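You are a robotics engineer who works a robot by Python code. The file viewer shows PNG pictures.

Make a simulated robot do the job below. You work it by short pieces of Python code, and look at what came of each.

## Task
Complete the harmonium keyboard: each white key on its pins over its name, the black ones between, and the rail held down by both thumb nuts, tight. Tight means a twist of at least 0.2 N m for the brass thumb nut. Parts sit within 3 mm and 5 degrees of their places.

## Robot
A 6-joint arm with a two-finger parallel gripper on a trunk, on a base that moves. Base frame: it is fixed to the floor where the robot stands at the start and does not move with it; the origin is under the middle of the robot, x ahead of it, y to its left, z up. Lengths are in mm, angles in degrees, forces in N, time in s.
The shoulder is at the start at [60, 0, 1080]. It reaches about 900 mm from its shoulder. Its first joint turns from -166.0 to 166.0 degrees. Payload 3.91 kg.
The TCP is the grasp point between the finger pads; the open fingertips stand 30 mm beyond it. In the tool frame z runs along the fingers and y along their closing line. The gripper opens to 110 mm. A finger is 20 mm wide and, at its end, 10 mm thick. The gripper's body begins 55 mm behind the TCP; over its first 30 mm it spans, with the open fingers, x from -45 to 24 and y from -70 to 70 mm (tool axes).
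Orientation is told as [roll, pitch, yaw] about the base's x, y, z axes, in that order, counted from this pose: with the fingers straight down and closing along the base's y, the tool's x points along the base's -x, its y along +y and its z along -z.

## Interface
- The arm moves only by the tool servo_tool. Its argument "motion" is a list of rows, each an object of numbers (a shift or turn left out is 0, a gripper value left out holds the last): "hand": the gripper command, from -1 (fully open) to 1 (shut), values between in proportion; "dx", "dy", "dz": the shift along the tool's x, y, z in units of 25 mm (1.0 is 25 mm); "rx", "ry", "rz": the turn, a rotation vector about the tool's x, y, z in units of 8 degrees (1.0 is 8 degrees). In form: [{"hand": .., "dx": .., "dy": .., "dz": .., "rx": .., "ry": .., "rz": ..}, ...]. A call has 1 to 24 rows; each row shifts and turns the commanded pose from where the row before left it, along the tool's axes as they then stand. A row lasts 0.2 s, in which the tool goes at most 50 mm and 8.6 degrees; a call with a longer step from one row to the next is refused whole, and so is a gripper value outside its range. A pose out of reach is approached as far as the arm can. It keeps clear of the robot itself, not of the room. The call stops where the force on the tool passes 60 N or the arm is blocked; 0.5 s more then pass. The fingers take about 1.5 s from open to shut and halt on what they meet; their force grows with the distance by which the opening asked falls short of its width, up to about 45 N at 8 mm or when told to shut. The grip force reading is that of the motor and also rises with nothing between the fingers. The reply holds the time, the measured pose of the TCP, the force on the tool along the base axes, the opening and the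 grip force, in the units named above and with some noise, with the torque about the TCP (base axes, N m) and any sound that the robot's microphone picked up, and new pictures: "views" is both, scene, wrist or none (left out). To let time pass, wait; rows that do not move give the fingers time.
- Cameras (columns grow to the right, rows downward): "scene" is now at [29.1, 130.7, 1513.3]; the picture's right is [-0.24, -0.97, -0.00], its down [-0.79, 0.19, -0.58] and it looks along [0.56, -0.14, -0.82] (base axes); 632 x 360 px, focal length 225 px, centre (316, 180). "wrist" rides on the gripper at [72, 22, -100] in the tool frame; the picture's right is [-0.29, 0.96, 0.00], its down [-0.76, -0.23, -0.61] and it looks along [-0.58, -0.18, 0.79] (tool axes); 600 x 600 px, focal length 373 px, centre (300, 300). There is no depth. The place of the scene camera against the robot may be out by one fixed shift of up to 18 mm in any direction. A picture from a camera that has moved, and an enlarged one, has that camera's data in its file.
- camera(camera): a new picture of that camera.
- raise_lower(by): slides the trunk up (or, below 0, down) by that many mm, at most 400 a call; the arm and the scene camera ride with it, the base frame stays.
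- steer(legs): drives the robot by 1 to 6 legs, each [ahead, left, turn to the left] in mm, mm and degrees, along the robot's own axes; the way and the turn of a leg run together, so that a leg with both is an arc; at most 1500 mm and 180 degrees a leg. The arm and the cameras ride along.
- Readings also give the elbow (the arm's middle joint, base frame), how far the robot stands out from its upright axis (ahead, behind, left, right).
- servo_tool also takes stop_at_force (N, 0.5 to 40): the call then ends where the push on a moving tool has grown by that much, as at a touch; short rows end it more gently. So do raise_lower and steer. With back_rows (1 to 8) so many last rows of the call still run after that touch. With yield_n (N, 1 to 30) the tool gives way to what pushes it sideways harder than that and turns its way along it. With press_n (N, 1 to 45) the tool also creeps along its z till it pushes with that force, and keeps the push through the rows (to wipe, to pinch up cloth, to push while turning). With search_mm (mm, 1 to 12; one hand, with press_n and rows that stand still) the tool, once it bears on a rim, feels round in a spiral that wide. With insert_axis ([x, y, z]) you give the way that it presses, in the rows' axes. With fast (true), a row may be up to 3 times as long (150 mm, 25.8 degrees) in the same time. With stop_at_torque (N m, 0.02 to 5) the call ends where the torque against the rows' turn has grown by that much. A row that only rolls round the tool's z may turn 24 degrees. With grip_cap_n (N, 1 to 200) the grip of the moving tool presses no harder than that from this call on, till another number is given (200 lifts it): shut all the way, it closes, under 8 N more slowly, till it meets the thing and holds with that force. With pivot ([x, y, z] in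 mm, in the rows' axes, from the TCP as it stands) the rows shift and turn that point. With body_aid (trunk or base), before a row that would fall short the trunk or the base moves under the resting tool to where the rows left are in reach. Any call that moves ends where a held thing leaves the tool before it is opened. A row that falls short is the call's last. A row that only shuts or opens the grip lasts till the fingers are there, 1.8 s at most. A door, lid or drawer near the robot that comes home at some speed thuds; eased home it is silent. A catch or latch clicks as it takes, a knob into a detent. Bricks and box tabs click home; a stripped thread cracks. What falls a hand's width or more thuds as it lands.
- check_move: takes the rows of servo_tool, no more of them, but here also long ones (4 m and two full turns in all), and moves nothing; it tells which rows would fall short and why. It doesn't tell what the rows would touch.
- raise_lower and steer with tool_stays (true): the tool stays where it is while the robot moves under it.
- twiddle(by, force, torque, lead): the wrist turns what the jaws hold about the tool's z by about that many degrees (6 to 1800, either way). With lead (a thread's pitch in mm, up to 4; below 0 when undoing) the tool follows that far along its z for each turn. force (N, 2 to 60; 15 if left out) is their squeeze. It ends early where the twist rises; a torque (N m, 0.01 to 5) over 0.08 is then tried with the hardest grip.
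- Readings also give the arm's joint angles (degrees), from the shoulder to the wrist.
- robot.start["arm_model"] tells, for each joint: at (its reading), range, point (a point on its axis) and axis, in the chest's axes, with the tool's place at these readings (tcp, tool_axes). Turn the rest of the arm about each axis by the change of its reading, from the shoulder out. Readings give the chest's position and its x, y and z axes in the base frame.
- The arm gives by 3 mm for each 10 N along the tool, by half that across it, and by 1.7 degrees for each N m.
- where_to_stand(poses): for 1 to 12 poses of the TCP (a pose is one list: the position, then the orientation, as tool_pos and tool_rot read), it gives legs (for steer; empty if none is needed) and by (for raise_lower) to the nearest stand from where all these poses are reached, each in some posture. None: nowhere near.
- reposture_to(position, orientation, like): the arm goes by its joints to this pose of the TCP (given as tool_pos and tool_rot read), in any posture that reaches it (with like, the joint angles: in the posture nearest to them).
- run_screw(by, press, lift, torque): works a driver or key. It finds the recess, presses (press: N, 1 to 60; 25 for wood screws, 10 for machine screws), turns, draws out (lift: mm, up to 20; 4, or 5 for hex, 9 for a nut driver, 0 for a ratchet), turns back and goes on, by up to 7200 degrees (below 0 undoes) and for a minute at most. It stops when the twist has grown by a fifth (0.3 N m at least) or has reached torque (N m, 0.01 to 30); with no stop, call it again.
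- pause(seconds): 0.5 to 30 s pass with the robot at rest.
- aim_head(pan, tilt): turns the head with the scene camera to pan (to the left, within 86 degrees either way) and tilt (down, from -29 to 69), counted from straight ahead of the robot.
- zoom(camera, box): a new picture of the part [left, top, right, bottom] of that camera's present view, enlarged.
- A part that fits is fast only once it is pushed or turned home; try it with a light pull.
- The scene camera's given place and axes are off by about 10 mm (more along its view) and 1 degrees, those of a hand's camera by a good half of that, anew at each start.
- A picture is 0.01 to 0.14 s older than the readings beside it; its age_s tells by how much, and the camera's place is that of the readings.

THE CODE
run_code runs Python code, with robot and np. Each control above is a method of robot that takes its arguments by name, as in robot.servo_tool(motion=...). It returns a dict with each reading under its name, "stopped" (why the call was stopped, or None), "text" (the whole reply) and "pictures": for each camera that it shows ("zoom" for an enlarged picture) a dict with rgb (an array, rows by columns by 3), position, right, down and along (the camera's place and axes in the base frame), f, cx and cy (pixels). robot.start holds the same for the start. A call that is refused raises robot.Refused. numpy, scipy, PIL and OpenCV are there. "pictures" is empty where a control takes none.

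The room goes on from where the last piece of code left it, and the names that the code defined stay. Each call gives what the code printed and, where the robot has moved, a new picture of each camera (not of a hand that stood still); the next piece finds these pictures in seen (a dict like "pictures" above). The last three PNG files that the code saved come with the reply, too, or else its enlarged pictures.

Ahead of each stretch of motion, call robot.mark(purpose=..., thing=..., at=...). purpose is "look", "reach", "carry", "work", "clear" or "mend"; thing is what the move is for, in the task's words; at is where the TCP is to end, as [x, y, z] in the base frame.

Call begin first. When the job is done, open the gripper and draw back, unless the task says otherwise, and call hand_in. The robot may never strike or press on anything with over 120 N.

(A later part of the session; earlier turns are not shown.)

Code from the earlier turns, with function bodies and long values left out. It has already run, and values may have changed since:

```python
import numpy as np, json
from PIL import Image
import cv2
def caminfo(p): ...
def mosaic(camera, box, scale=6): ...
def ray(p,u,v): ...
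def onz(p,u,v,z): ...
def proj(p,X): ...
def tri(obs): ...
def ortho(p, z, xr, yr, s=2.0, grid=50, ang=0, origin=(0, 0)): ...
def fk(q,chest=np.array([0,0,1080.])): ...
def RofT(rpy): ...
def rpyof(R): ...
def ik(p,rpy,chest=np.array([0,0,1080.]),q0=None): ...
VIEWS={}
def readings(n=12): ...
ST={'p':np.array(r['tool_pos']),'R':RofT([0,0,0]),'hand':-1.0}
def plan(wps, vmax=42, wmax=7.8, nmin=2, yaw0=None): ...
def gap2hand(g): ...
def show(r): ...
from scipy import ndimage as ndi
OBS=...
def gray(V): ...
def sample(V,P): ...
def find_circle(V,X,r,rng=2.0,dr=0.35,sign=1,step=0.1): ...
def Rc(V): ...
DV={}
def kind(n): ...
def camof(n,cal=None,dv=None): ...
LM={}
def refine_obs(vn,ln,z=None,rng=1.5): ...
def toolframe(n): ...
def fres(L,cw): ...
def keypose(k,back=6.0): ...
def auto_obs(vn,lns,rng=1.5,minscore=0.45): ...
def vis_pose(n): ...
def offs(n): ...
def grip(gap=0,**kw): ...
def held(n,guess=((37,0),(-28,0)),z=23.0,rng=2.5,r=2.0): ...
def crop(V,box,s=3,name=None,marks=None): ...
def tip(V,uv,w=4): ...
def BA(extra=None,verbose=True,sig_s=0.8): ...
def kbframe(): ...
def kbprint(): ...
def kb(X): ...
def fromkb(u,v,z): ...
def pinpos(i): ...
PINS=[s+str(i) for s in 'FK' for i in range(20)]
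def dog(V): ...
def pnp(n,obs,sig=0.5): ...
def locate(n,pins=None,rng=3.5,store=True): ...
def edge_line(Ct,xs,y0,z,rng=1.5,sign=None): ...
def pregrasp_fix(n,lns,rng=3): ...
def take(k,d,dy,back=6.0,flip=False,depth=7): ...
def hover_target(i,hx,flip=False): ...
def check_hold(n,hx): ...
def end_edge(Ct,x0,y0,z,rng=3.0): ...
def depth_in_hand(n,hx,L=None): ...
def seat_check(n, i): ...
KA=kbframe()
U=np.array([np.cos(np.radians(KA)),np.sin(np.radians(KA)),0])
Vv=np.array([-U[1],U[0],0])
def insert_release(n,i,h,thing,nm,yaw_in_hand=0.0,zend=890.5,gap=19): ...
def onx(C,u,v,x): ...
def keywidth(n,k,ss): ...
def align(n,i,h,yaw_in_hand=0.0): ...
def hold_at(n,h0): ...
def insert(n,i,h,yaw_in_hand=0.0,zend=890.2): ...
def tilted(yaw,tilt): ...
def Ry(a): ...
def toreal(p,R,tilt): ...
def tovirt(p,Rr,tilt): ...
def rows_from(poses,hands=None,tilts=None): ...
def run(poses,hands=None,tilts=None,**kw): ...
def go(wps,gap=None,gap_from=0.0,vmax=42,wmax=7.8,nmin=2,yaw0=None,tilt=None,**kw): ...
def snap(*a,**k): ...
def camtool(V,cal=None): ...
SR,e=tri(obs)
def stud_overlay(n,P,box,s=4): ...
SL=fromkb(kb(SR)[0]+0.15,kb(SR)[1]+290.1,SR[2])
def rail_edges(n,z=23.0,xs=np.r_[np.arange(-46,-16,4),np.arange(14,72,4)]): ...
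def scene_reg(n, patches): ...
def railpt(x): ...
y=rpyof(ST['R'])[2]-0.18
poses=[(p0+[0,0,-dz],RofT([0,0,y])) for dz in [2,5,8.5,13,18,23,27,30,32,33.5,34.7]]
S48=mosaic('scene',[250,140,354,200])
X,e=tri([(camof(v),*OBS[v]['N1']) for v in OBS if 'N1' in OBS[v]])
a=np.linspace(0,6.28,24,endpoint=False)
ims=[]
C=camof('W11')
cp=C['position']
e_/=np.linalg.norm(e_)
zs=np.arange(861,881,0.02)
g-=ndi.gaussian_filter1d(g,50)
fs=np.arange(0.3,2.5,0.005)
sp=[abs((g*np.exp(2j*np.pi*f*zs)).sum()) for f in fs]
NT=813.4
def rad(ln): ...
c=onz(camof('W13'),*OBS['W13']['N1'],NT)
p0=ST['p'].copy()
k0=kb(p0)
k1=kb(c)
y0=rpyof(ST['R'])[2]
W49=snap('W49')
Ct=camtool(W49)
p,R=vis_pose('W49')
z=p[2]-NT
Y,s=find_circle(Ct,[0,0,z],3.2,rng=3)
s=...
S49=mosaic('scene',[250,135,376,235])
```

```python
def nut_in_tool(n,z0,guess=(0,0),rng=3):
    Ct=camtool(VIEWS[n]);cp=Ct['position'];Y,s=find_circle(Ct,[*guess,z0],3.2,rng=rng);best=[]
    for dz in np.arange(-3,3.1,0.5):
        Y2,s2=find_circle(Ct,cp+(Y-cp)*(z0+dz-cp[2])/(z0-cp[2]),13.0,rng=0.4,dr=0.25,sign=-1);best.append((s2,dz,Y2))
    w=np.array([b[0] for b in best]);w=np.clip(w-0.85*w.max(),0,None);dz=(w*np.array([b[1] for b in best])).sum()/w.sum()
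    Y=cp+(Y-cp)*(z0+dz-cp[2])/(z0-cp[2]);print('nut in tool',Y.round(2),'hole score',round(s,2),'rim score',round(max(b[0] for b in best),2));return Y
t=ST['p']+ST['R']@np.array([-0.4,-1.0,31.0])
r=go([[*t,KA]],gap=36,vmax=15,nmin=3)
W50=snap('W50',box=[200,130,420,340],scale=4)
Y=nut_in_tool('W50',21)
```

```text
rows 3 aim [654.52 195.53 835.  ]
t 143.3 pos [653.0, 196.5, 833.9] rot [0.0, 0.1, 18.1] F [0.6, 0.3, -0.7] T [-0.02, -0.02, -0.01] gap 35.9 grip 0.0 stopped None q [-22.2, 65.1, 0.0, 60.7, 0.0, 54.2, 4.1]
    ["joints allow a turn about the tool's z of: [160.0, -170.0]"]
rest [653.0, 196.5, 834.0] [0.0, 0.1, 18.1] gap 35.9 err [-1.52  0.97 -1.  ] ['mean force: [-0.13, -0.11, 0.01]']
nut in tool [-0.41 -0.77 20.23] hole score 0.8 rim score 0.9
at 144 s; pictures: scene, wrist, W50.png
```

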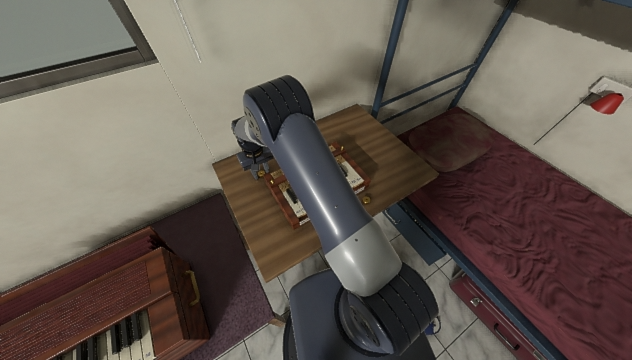

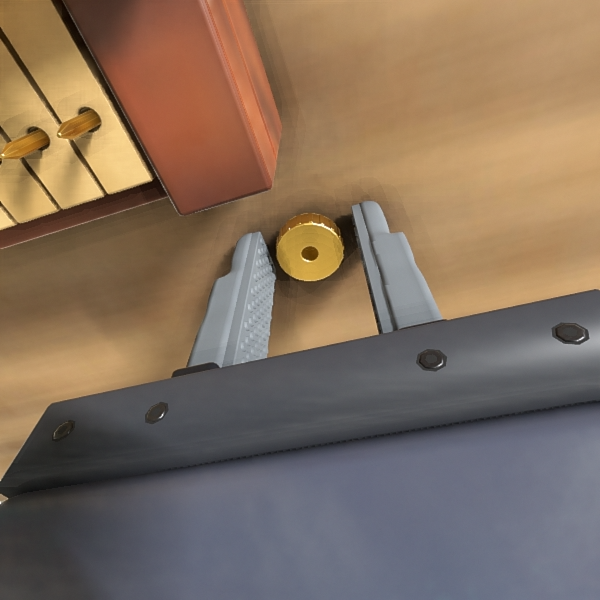

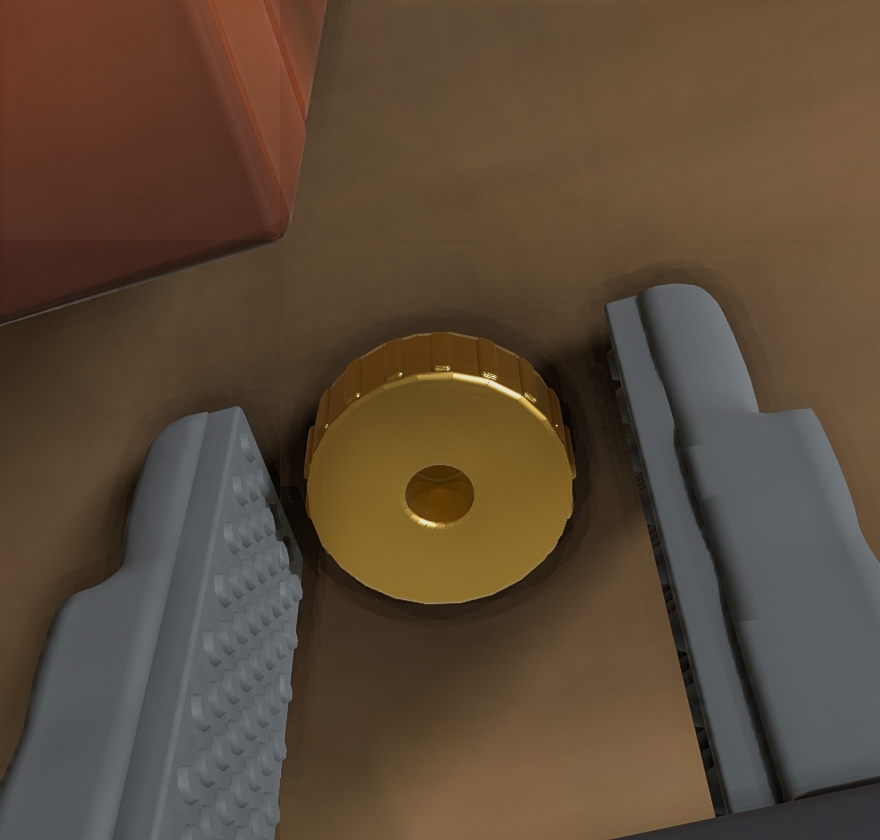

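```python
robot.mark(purpose='carry',thing='brass thumb nut (left)',at=[float(SL[0]),float(SL[1]),915])
r=run([(ST['p'],ST['R'])]*2,[1.0,1.0],grip_cap_n=25)
W51=snap('W51',box=[200,130,420,340],scale=4,settle=False,save=False);Y=nut_in_tool('W51',20.5)
assert 23<r['finger_gap']<28 and np.hypot(*Y[:2])<1.2
t=SL+U*0.8;t[2]=925
p0=ST['p'].copy();k0=kb(p0);k1=kb(t)
r=go([[p0[0],p0[1],p0[2]+45,KA+3],[*fromkb(k0[0]-12,k0[1]-1,920),KA+25],[*fromkb(k1[0]+22,k1[1]+1,938),KA+75],[*t,KA+90]],vmax=30)
W52=snap('W52')
o=locate('W52');Y=nut_in_tool('W52',20.5)
p,R=vis_pose('W52');print('tcp',kb(p).round(2),rpyof(R).round(2),'stud in tool',(R.T@(SL-p)).round(2))
```

```text
rows 2 aim [654.52 195.53 835.  ]
t 144.9 pos [652.8, 196.0, 834.3] rot [0.2, 0.1, 18.1] F [0.8, 0.7, 0.3] T [0.02, 0.0, -0.01] gap 24.7 grip 21.5 stopped None q [-22.0, 65.0, 0.0, 60.8, 0.4, 54.2, 3.6]
    ['mean force: [0.09, 0.07, 0.38]', "joints allow a turn about the tool's z of: [160.0, -170.0]"]
nut in tool [-0.8   0.04 20.4 ] hole score 0.77 rim score 0.57
rows 15 aim [560.61 156.82 925.  ]
t 148.3 pos [559.4, 156.3, 924.5] rot [0.1, 0.1, 108.3] F [0.5, 0.4, -0.1] T [0.0, 0.03, 0.0] gap 24.7 grip 21.3 stopped None q [-22.0, 43.5, 0.0, 85.6, 0.0, 51.0, -86.3]
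    ["joints allow a turn about the tool's z of: [250.0, -80.0]"]
rest [559.7, 156.4, 924.6] [0.1, 0.1, 108.2] gap 24.7 err [-0.91 -0.42 -0.4 ] ['mean force: [0.2, 0.29, -0.3]']
located with 8 tips rms 0.78 dv [ 0.08 -0.95  0.64  0.02 -0.    0.05] ['F0', 'F1', 'F2', 'F3', 'K0', 'K3', 'K4', 'K5']
nut in tool [-2.36 -0.45 23.19] hole score 1.0 rim score 0.24
tcp [580.01 -25.79 924.5 ] [ 1.000e-01 -0.000e+00  1.083e+02] stud in tool [ 0.97 -0.77 39.32]
at 149 s; pictures: scene, wrist, W52.png
```

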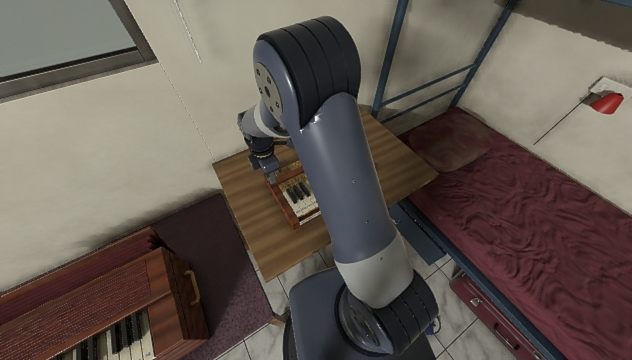

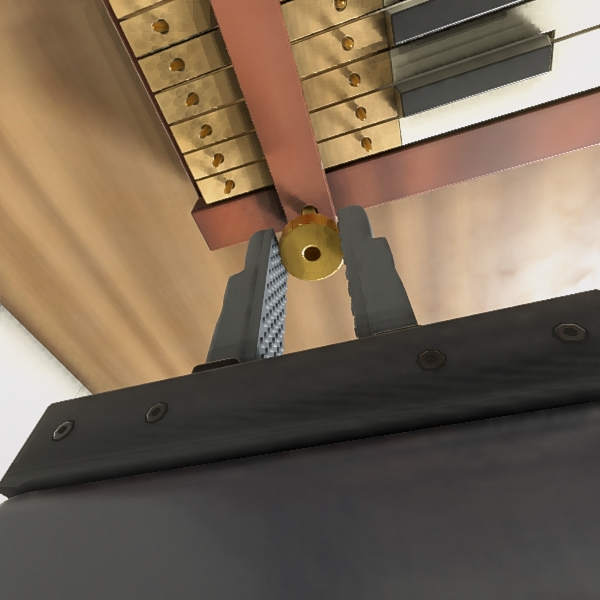

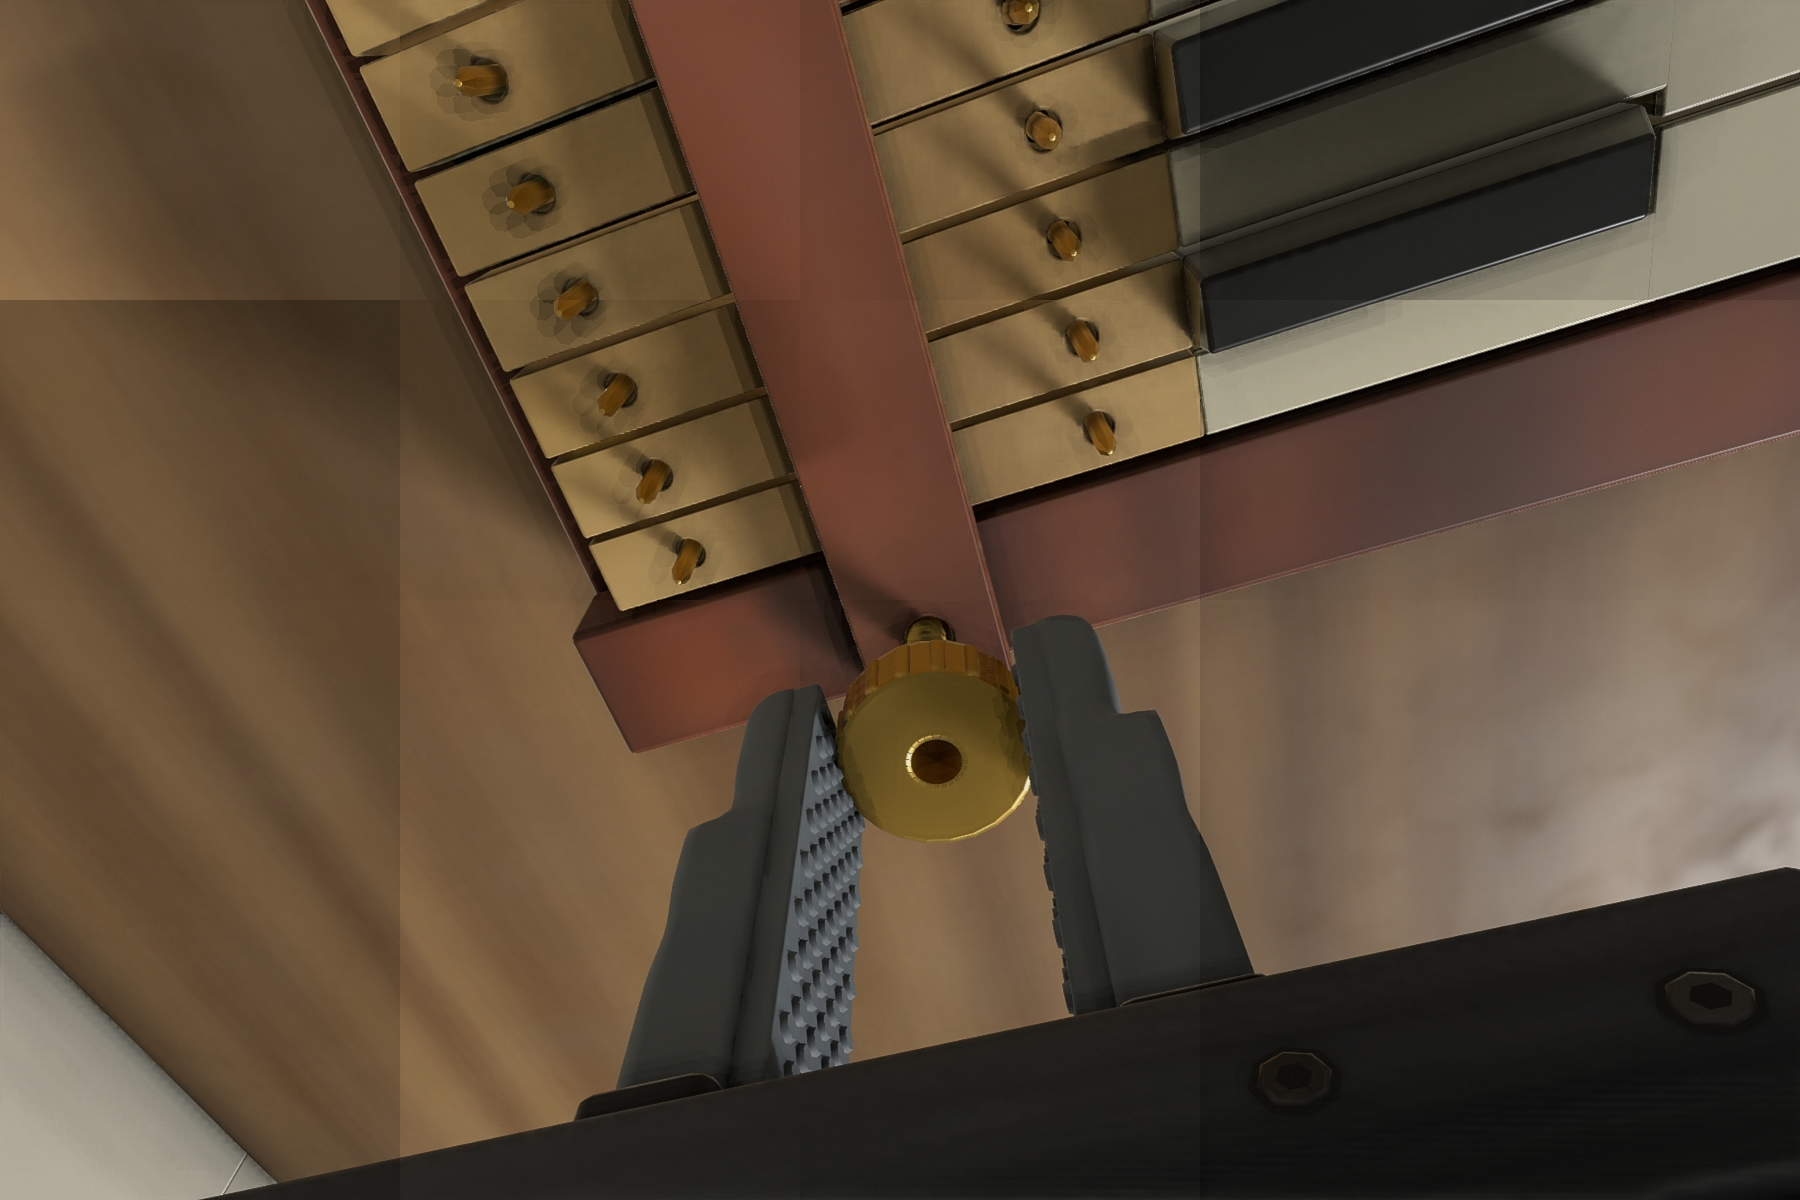

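```python
def nut_err(n,S,zn,guess=(-0.8,0),show_=True):
    o=locate(n,store=False);Ct=camtool(VIEWS[n]);Y,s=find_circle(Ct,[*guess,zn],3.2,rng=2.5)
    p,R=vis_pose(n);Nb=p+R@(Y+[0,0,13.6]);e=Nb-S
    print('hole in tool',Y.round(2),round(s,2),'tcp',kb(p).round(2),rpyof(R).round(2),'nut bottom - stud top (u,v,z)',kb(e).round(2),'cmd-vis',kb(ST['p']-p).round(2))
    if show_:
        C=camof(n);a=np.linspace(0,6.28,16,endpoint=False)
        m=[proj(C,[S[0]+3*np.cos(t),S[1]+3*np.sin(t),870.6]) for t in a]+[proj(C,LM[l]) for l in PINS]+[proj(Ct,Y+[13*np.cos(t),13*np.sin(t),0]) for t in a]
        crop(VIEWS[n],(620,380,1180,880),2,'c.png',marks=m)
    return e,p,Y
e,p,Y=nut_err('W52',SL,20.4,show_=False)
d=-e*[1,1,0];p0=ST['p']+d;y=rpyof(ST['R'])[2]
r=run([(p0-[0,0,dz],RofT([0,0,y])) for dz in [1.5,3.3]],stop_at_force=4)
W53=snap('W53',save=False);e,p,Y=nut_err('W53',SL,20.4)
```

```text
located with 8 tips rms 0.78 dv [ 0.08 -0.95  0.64  0.02 -0.    0.05] ['F0', 'F1', 'F2', 'F3', 'K0', 'K3', 'K4', 'K5']
hole in tool [-0.74 -0.03 20.4 ] 1.0 tcp [580.01 -25.79 924.5 ] [ 1.000e-01 -0.000e+00  1.083e+02] nut bottom - stud top (u,v,z) [-0.74  1.71  5.33] cmd-vis [ 1.5  -0.97  0.5 ]
rows 2 aim [561.84 155.42 921.7 ]
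t 149.5 pos [560.2, 155.8, 921.8] rot [0.1, 0.1, 108.2] F [0.2, 0.0, -0.3] T [0.0, 0.0, 0.0] gap 24.7 grip 21.6 stopped None q [-21.9, 43.8, 0.0, 85.5, 0.0, 50.7, -86.3]
    ["joints allow a turn about the tool's z of: [260.0, -80.0]"]
rest [560.2, 155.9, 921.9] [0.1, 0.1, 108.2] gap 24.7 err [-1.64  0.48  0.2 ] ['mean force: [0.03, -0.2, -0.08]']
located with 9 tips rms 0.51 dv [ 0.73 -0.4   0.66 -0.    0.02 -0.02] ['F0', 'F1', 'F2', 'F3', 'F4', 'K0', 'K3', 'K4', 'K5']
hole in tool [-0.74 -0.03 20.4 ] 1.02 tcp [580.55 -26.68 922.3 ] [1.4000e-01 1.0000e-02 1.0831e+02] nut bottom - stud top (u,v,z) [-0.21  0.81  3.12] cmd-vis [ 1.7  -1.79 -0.6 ]
at 150 s; pictures: scene, wrist, c.png
```

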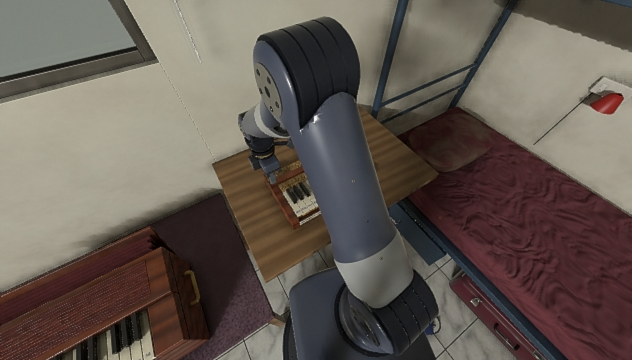

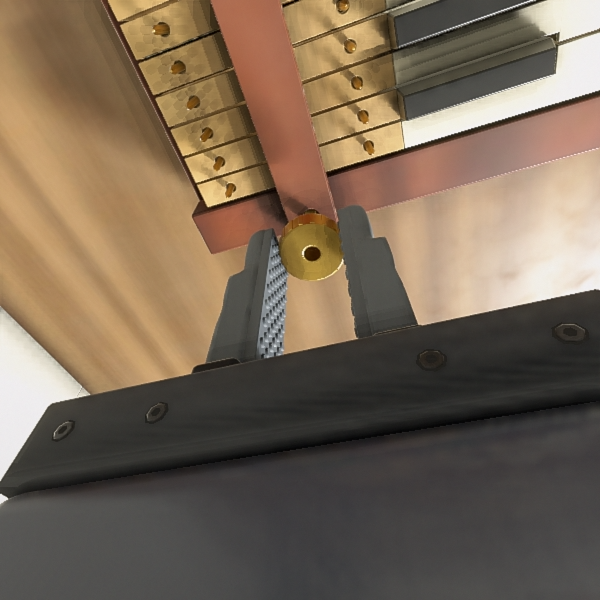

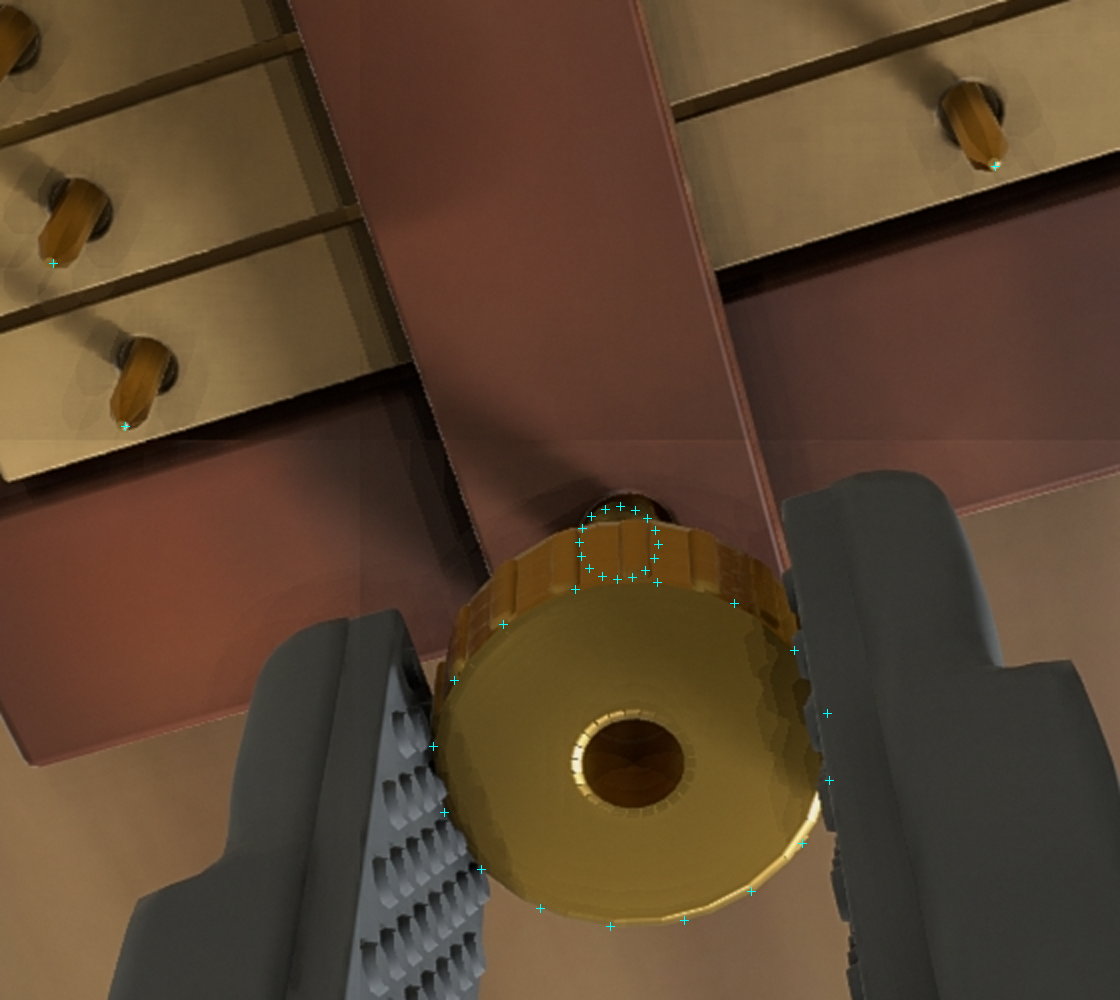

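```python
p0=ST['p']+U*0.15-Vv*0.6;y=rpyof(ST['R'])[2];Rk=RofT([0,0,y])
poses=[(p0-[0,0,dz],Rk) for dz in np.arange(1.5,18.1,1.5)]
r=run(poses,stop_at_force=4)
if r['stopped']: ST['p']=np.array([p0[0],p0[1],r['tool_pos'][2]]);ST['R']=Rk
W54=snap('W54',save=False);e,p,Y=nut_err('W54',SL,20.4)
```

```text
rows 12 aim [562.17 154.9  903.7 ]
t 152.6 pos [560.3, 154.6, 907.9] rot [0.1, 0.1, 108.2] F [-0.4, 1.3, -0.8] T [0.01, 0.0, 0.01] gap 24.6 grip 26.5 stopped stopped in row 10: the force on the tool changed by as much as was asked; the commanded pose now lies on the row's line, as far along as the tool got q [-21.7, 45.3, 0.0, 85.8, 0.1, 49.0, -86.5]
    ["joints allow a turn about the tool's z of: [260.0, -80.0]", "stopped in row 10: the force on the tool changed by as much as was asked; the commanded pose now lies on the row's line, as far along as the tool got"]
rest [560.3, 154.6, 907.9] [0.1, 0.1, 108.2] gap 24.6 err [-1.87 -0.3   0.  ] ['mean force: [-1.96, 0.93, -0.52]']
located with 9 tips rms 0.65 dv [ 0.14 -0.18  0.86  0.06  0.    0.03] ['F0', 'F1', 'F2', 'F3', 'F4', 'K2', 'K3', 'K4', 'K5']
hole in tool [-0.63  0.03 20.4 ] 1.03 tcp [580.4  -27.63 908.89] [ 9.0000e-02 -6.0000e-02  1.0832e+02] nut bottom - stud top (u,v,z) [ -0.39  -0.21 -10.28] cmd-vis [ 2.   -1.44 -0.99]
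at 153 s; pictures: scene, wrist, c.png
```

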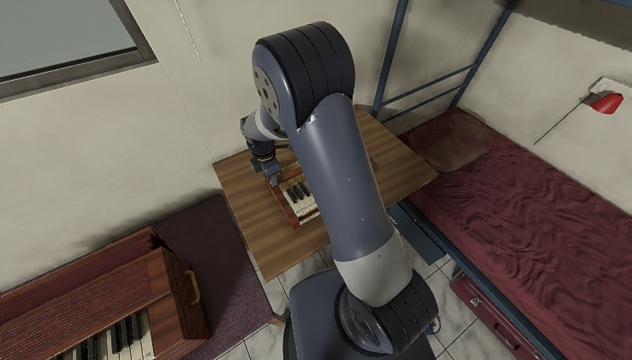

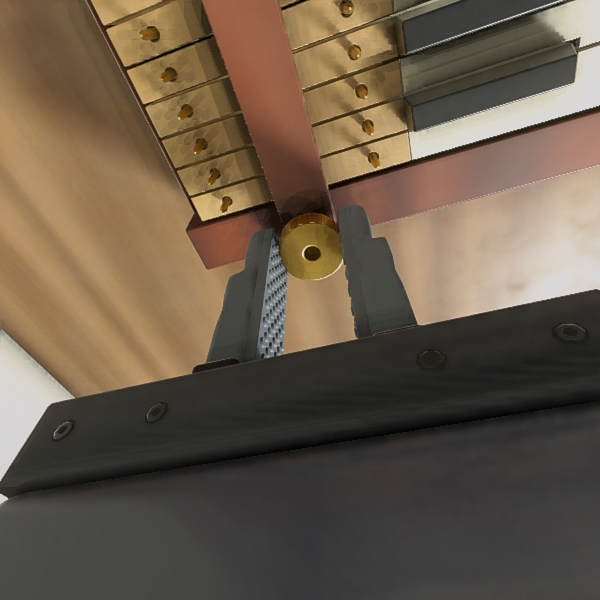

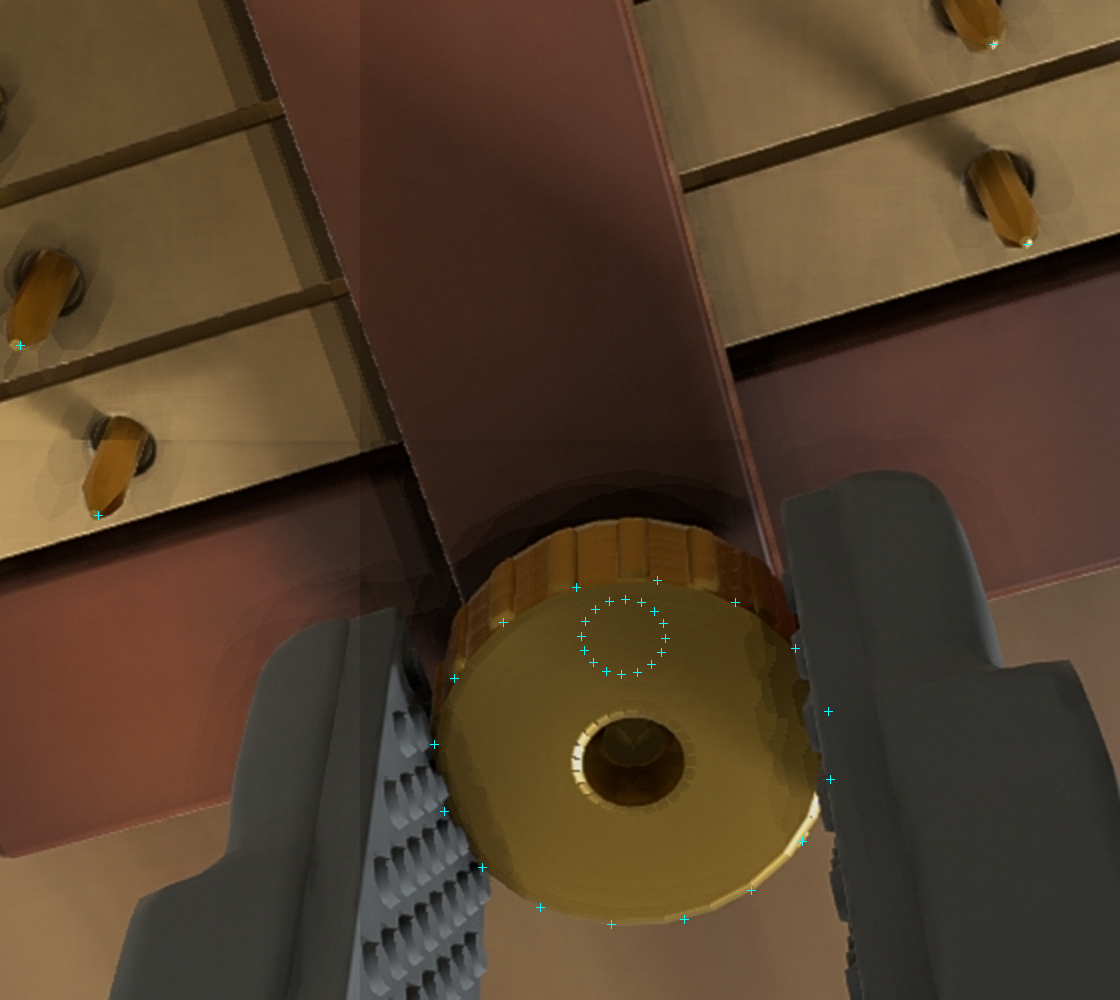

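```python
robot.mark(purpose='work',thing='brass thumb nut (left)',at=[float(SL[0]),float(SL[1]),904])
sh=ST['R'].T@(Vv*0.6-U*0.2)/25
rows=[dict(dx=float(sh[0]),dy=float(sh[1]))]+[dict(rz=a/8) for a in [12,22,23,23,23,23,23,19,12]]
r=robot.servo_tool(motion=rows,press_n=3,stop_at_torque=0.15,grip_cap_n=20);ST['last']=r;show(r)
ST['p']=ST['p']+Vv*0.6-U*0.2;ST['p'][2]=r['tool_pos'][2];ST['R']=RofT([0,0,r['tool_rot'][2]])
W55=snap('W55',save=True);e,p,Y=nut_err('W55',SL,20.4,show_=False)
```

```text
t 155.7 pos [559.8, 154.7, 908.4] rot [-0.1, 0.0, -71.9] F [1.0, -0.4, 1.6] T [0.04, -0.01, 0.0] gap 23.5 grip 17.5 stopped None q [-21.8, 45.3, 0.0, 85.9, 0.0, 48.8, 93.7]
    ["joints allow a turn about the tool's z of: [80.0, -260.0]"]
rest [559.8, 154.7, 908.4] [0.0, -0.1, -71.9] gap 23.5 err [-1.99 -0.7   0.  ] ['mean force: [1.77, 0.34, 2.11]']
located with 3 tips rms 0.63 dv [-3.25 -0.83  0.72 -0.75  0.09 -0.02] ['F3', 'K0', 'K2']
hole in tool [ 0.84  0.03 20.4 ] 0.93 tcp [577.4  -28.46 908.44] [ -0.31  -0.87 -71.76] nut bottom - stud top (u,v,z) [ -3.47  -1.39 -10.74] cmd-vis [ 4.8  -0.01 -0.04]
at 156 s; pictures: scene, wrist, W55.png
```

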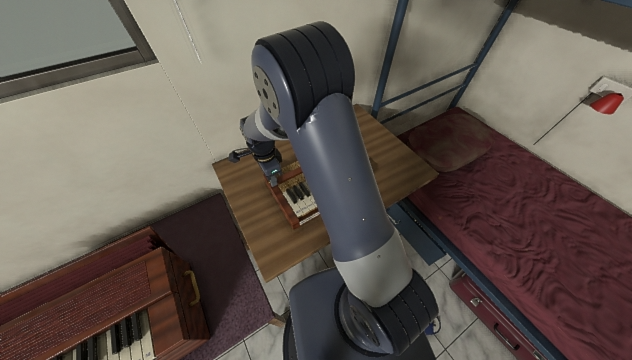

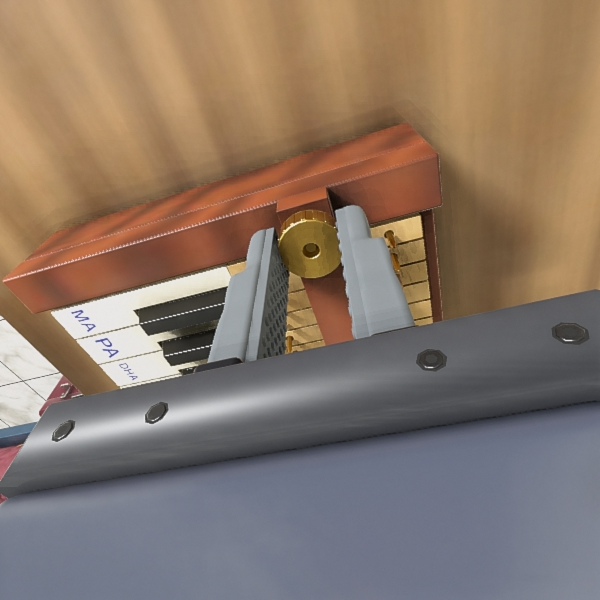

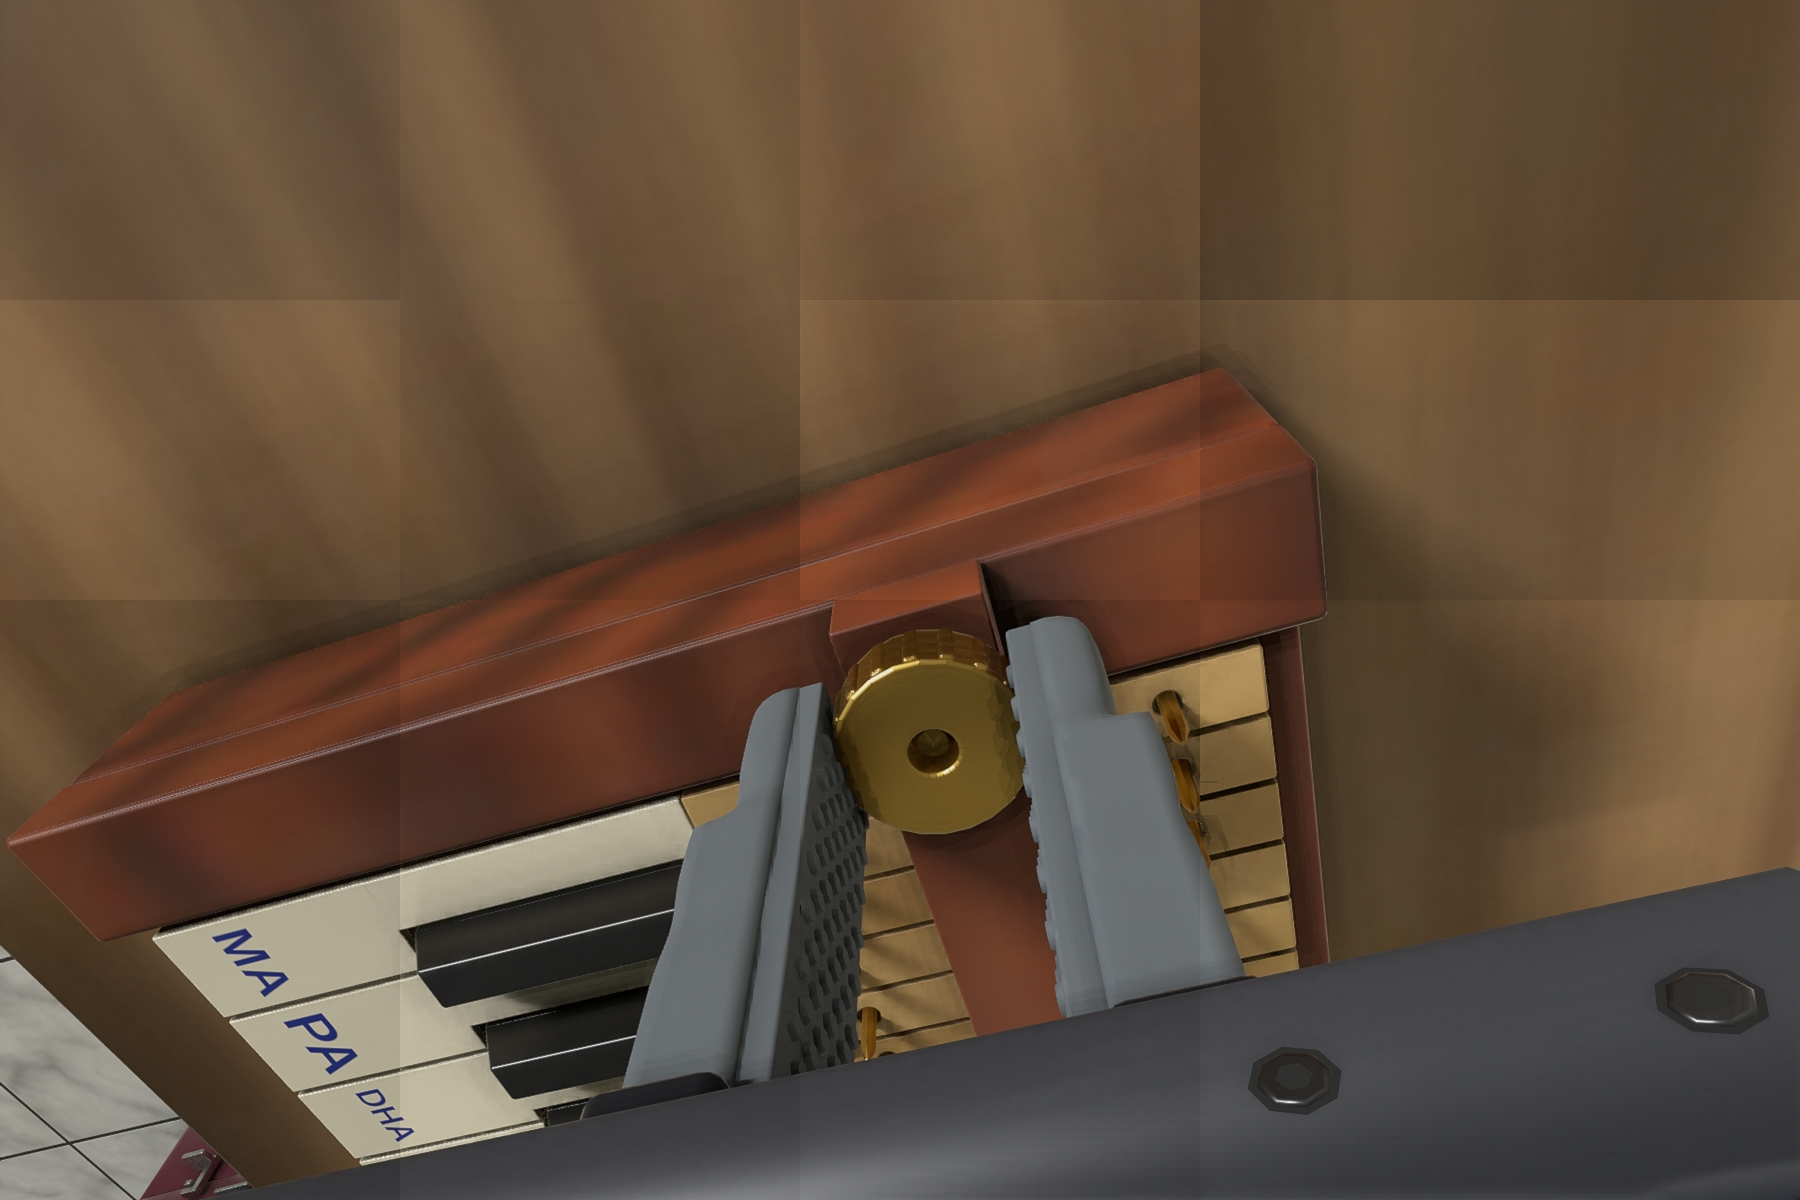

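```python
DV.pop('W55',None)
Z=snap('W55z',box=[262,195,362,295],scale=6,settle=False,save=False)
Y=nut_in_tool('W55z',20.4,guess=(0.8,0));Ct=camtool(Z);a=np.linspace(0,6.28,24,endpoint=False)
crop(Z,(0,0,600,600),1.5,'c.png',marks=[proj(Ct,Y+[13*np.cos(t),13*np.sin(t),0]) for t in a]);print()
```

```text
nut in tool [ 0.94  0.04 20.3 ] hole score 0.86 rim score 0.43
at 156 s; pictures: c.png
```

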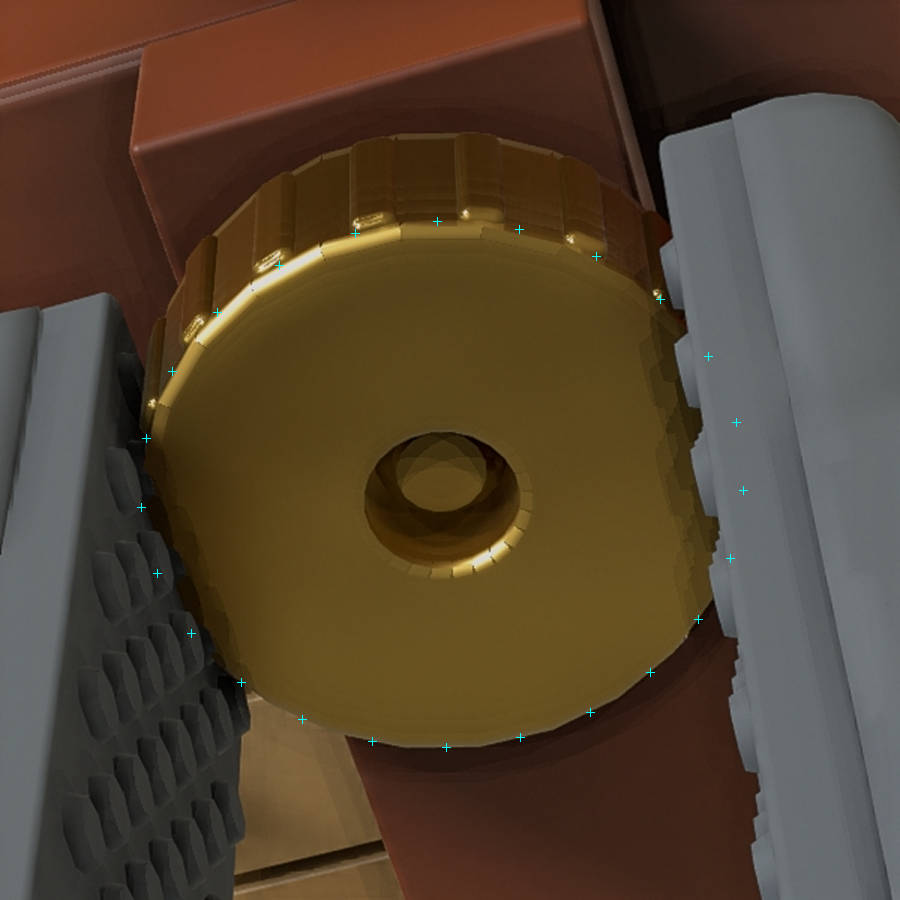

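```python
sh=ST['R'].T@(Vv*0.9+U*0.2)/25
rows=[dict(hand=gap2hand(34)),dict(dx=float(sh[0]),dy=float(sh[1]))]+[dict(rz=-a/8) for a in [16,23.5,23.5,23.5,23.5,16]]
r=robot.servo_tool(motion=rows,grip_cap_n=200);show(r)
r=robot.twiddle(by=1800,force=15,torque=0.33,lead=1.0);ST['last']=r;print(r['text'])
```

```text
t 158.5 pos [559.6, 156.9, 906.0] rot [-0.3, 0.0, 54.6] F [0.0, -0.2, -0.3] T [-0.04, -0.03, -0.01] gap 34.5 grip 0.1 stopped None q [-22.0, 45.3, 0.0, 86.0, -0.2, 48.4, -32.5]
    ["joints allow a turn about the tool's z of: [200.0, -140.0]"]
t: 218.6
tool_pos: [559.6, 155.9, 904.2]
tool_rot: [-0.6, -0.5, -126.3]
ft_force: [-1.0, -0.4, 0.1]
mean force: [0.25, 0.08, -0.22]
wrist_torque: [-0.01, -0.02, -0.02]
finger_gap: 38.4
grasp_force: 0.0
joint angles: [-21.8, 46.0, 0.0, 85.4, 0.5, 49.3, 147.7]
elbow: [344.8, 69.4, 1355.5]
trunk travel left (down, up): [-520.0, 70.0]
robot x, y, heading: [64.8, -18.7, -0.1]
stands out: [585.0, 296.0, 296.0, 296.0]
chest position: [63.0, -19.2, 1080.0]
chest axes: [[1.0, 0.0, -0.0008], [0.0, 1.0, -0.0009], [0.0008, 0.0009, 1.0]]
head pan, tilt: [-13.8, 54.7]
fingers rolled: 1080.0
strokes: 7
at 219 s; pictures: scene, wrist
```

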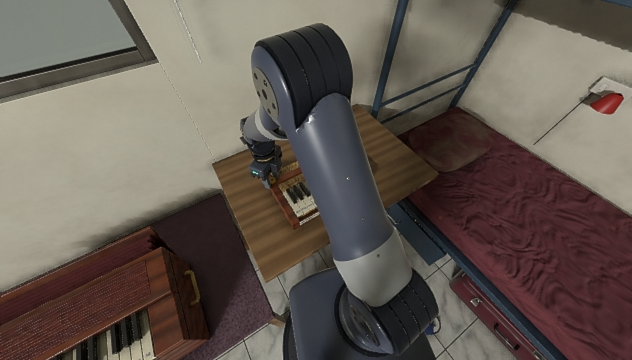

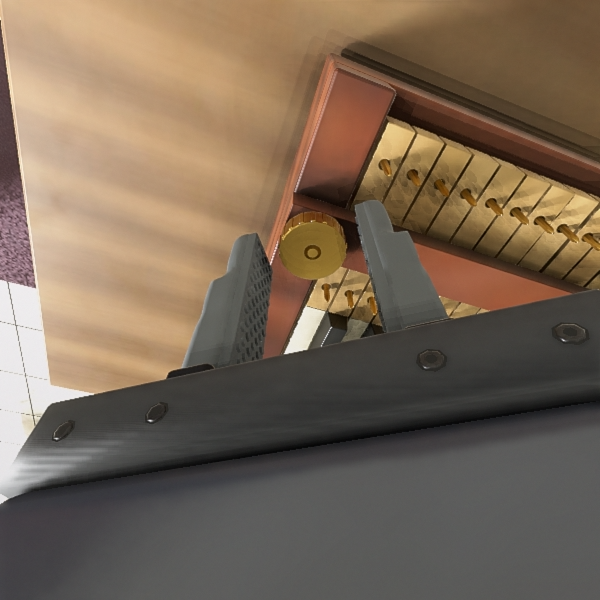

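```python
ST['p']=np.array(r['tool_pos']);ST['R']=RofT(r['tool_rot']);ST['hand']=gap2hand(r['finger_gap'])
W56=snap('W56',settle=False);o=locate('W56',store=False);Y=nut_in_tool('W56',20)
p,R=vis_pose('W56');print('tcp',kb(p).round(2),'nut top',kb(p+R@Y).round(2),'stud',kb(SL).round(2))
print(r.keys(),r['stopped'])
```

```text
located with 9 tips rms 0.28 dv [ 0.41  0.3  -0.11 -0.03 -0.04  0.04] ['F0', 'F1', 'F2', 'K0', 'K3', 'K4', 'K5', 'K6', 'K7']
nut in tool [ 0.53  0.52 19.18] hole score 0.85 rim score 0.23
tcp [580.4  -26.59 904.75] nut top [580.88 -26.64 885.56] stud [580.71 -26.75 885.18]
dict_keys(['stopped', 'text', 't', 'tool_pos', 'tool_rot', 'ft_force', 'mean force', 'wrist_torque', 'finger_gap', 'grasp_force', 'joint angles', 'elbow', 'trunk travel left (down, up)', 'robot x, y, heading', 'stands out', 'chest position', 'chest axes', 'head pan, tilt', 'fingers rolled', 'strokes', 'pictures']) None
at 219 s; pictures: W56.png
```

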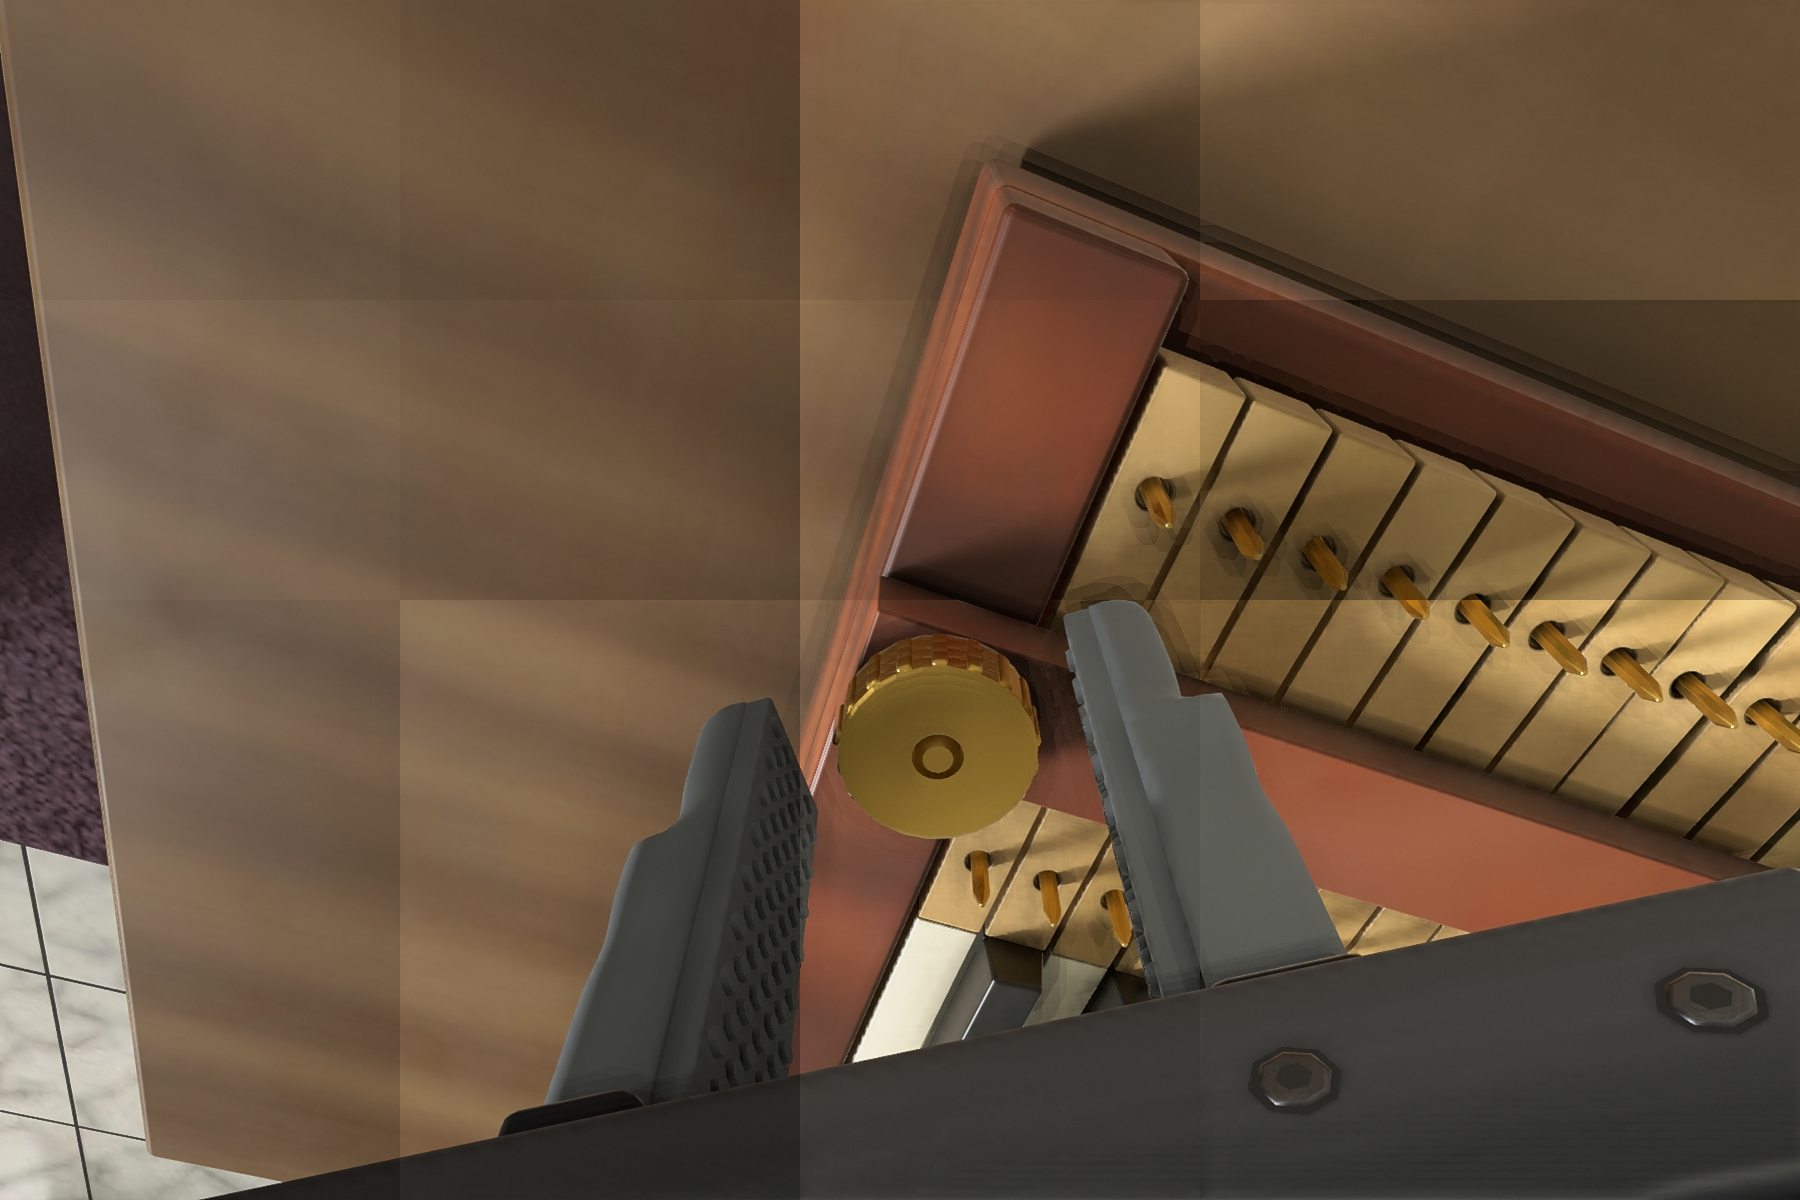

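```python
r=robot.twiddle(by=900,force=15,torque=0.33,lead=1.0);ST['last']=r;print(r['text'])
ST['p']=np.array(r['tool_pos']);ST['R']=RofT(r['tool_rot']);ST['hand']=gap2hand(r['finger_gap'])
W57=snap('W57',settle=False);Y=nut_in_tool('W57',20)
```

```text
t: 274.6
tool_pos: [560.0, 155.7, 903.3]
tool_rot: [-0.2, 1.8, -12.6]
ft_force: [0.4, 0.4, 0.4]
mean force: [-0.11, 0.16, 0.03]
wrist_torque: [0.01, -0.01, -0.02]
finger_gap: 37.3
grasp_force: 0.1
joint angles: [-21.5, 46.4, 0.0, 84.6, 1.0, 50.4, 33.4]
elbow: [347.5, 69.6, 1351.4]
trunk travel left (down, up): [-520.0, 70.0]
robot x, y, heading: [64.8, -18.7, -0.1]
stands out: [560.0, 296.0, 296.0, 296.0]
chest position: [63.0, -19.2, 1080.0]
chest axes: [[1.0, 0.0, -0.0009], [0.0, 1.0, -0.0009], [0.0009, 0.0009, 1.0]]
head pan, tilt: [-13.8, 54.7]
fingers rolled: 607.0
strokes: 6
stopped: the twist at the wrist rose to the torque asked for
nut in tool [ 1.02  0.24 18.86] hole score 0.65 rim score 0.76
at 275 s; pictures: scene, wrist, W57.png
```

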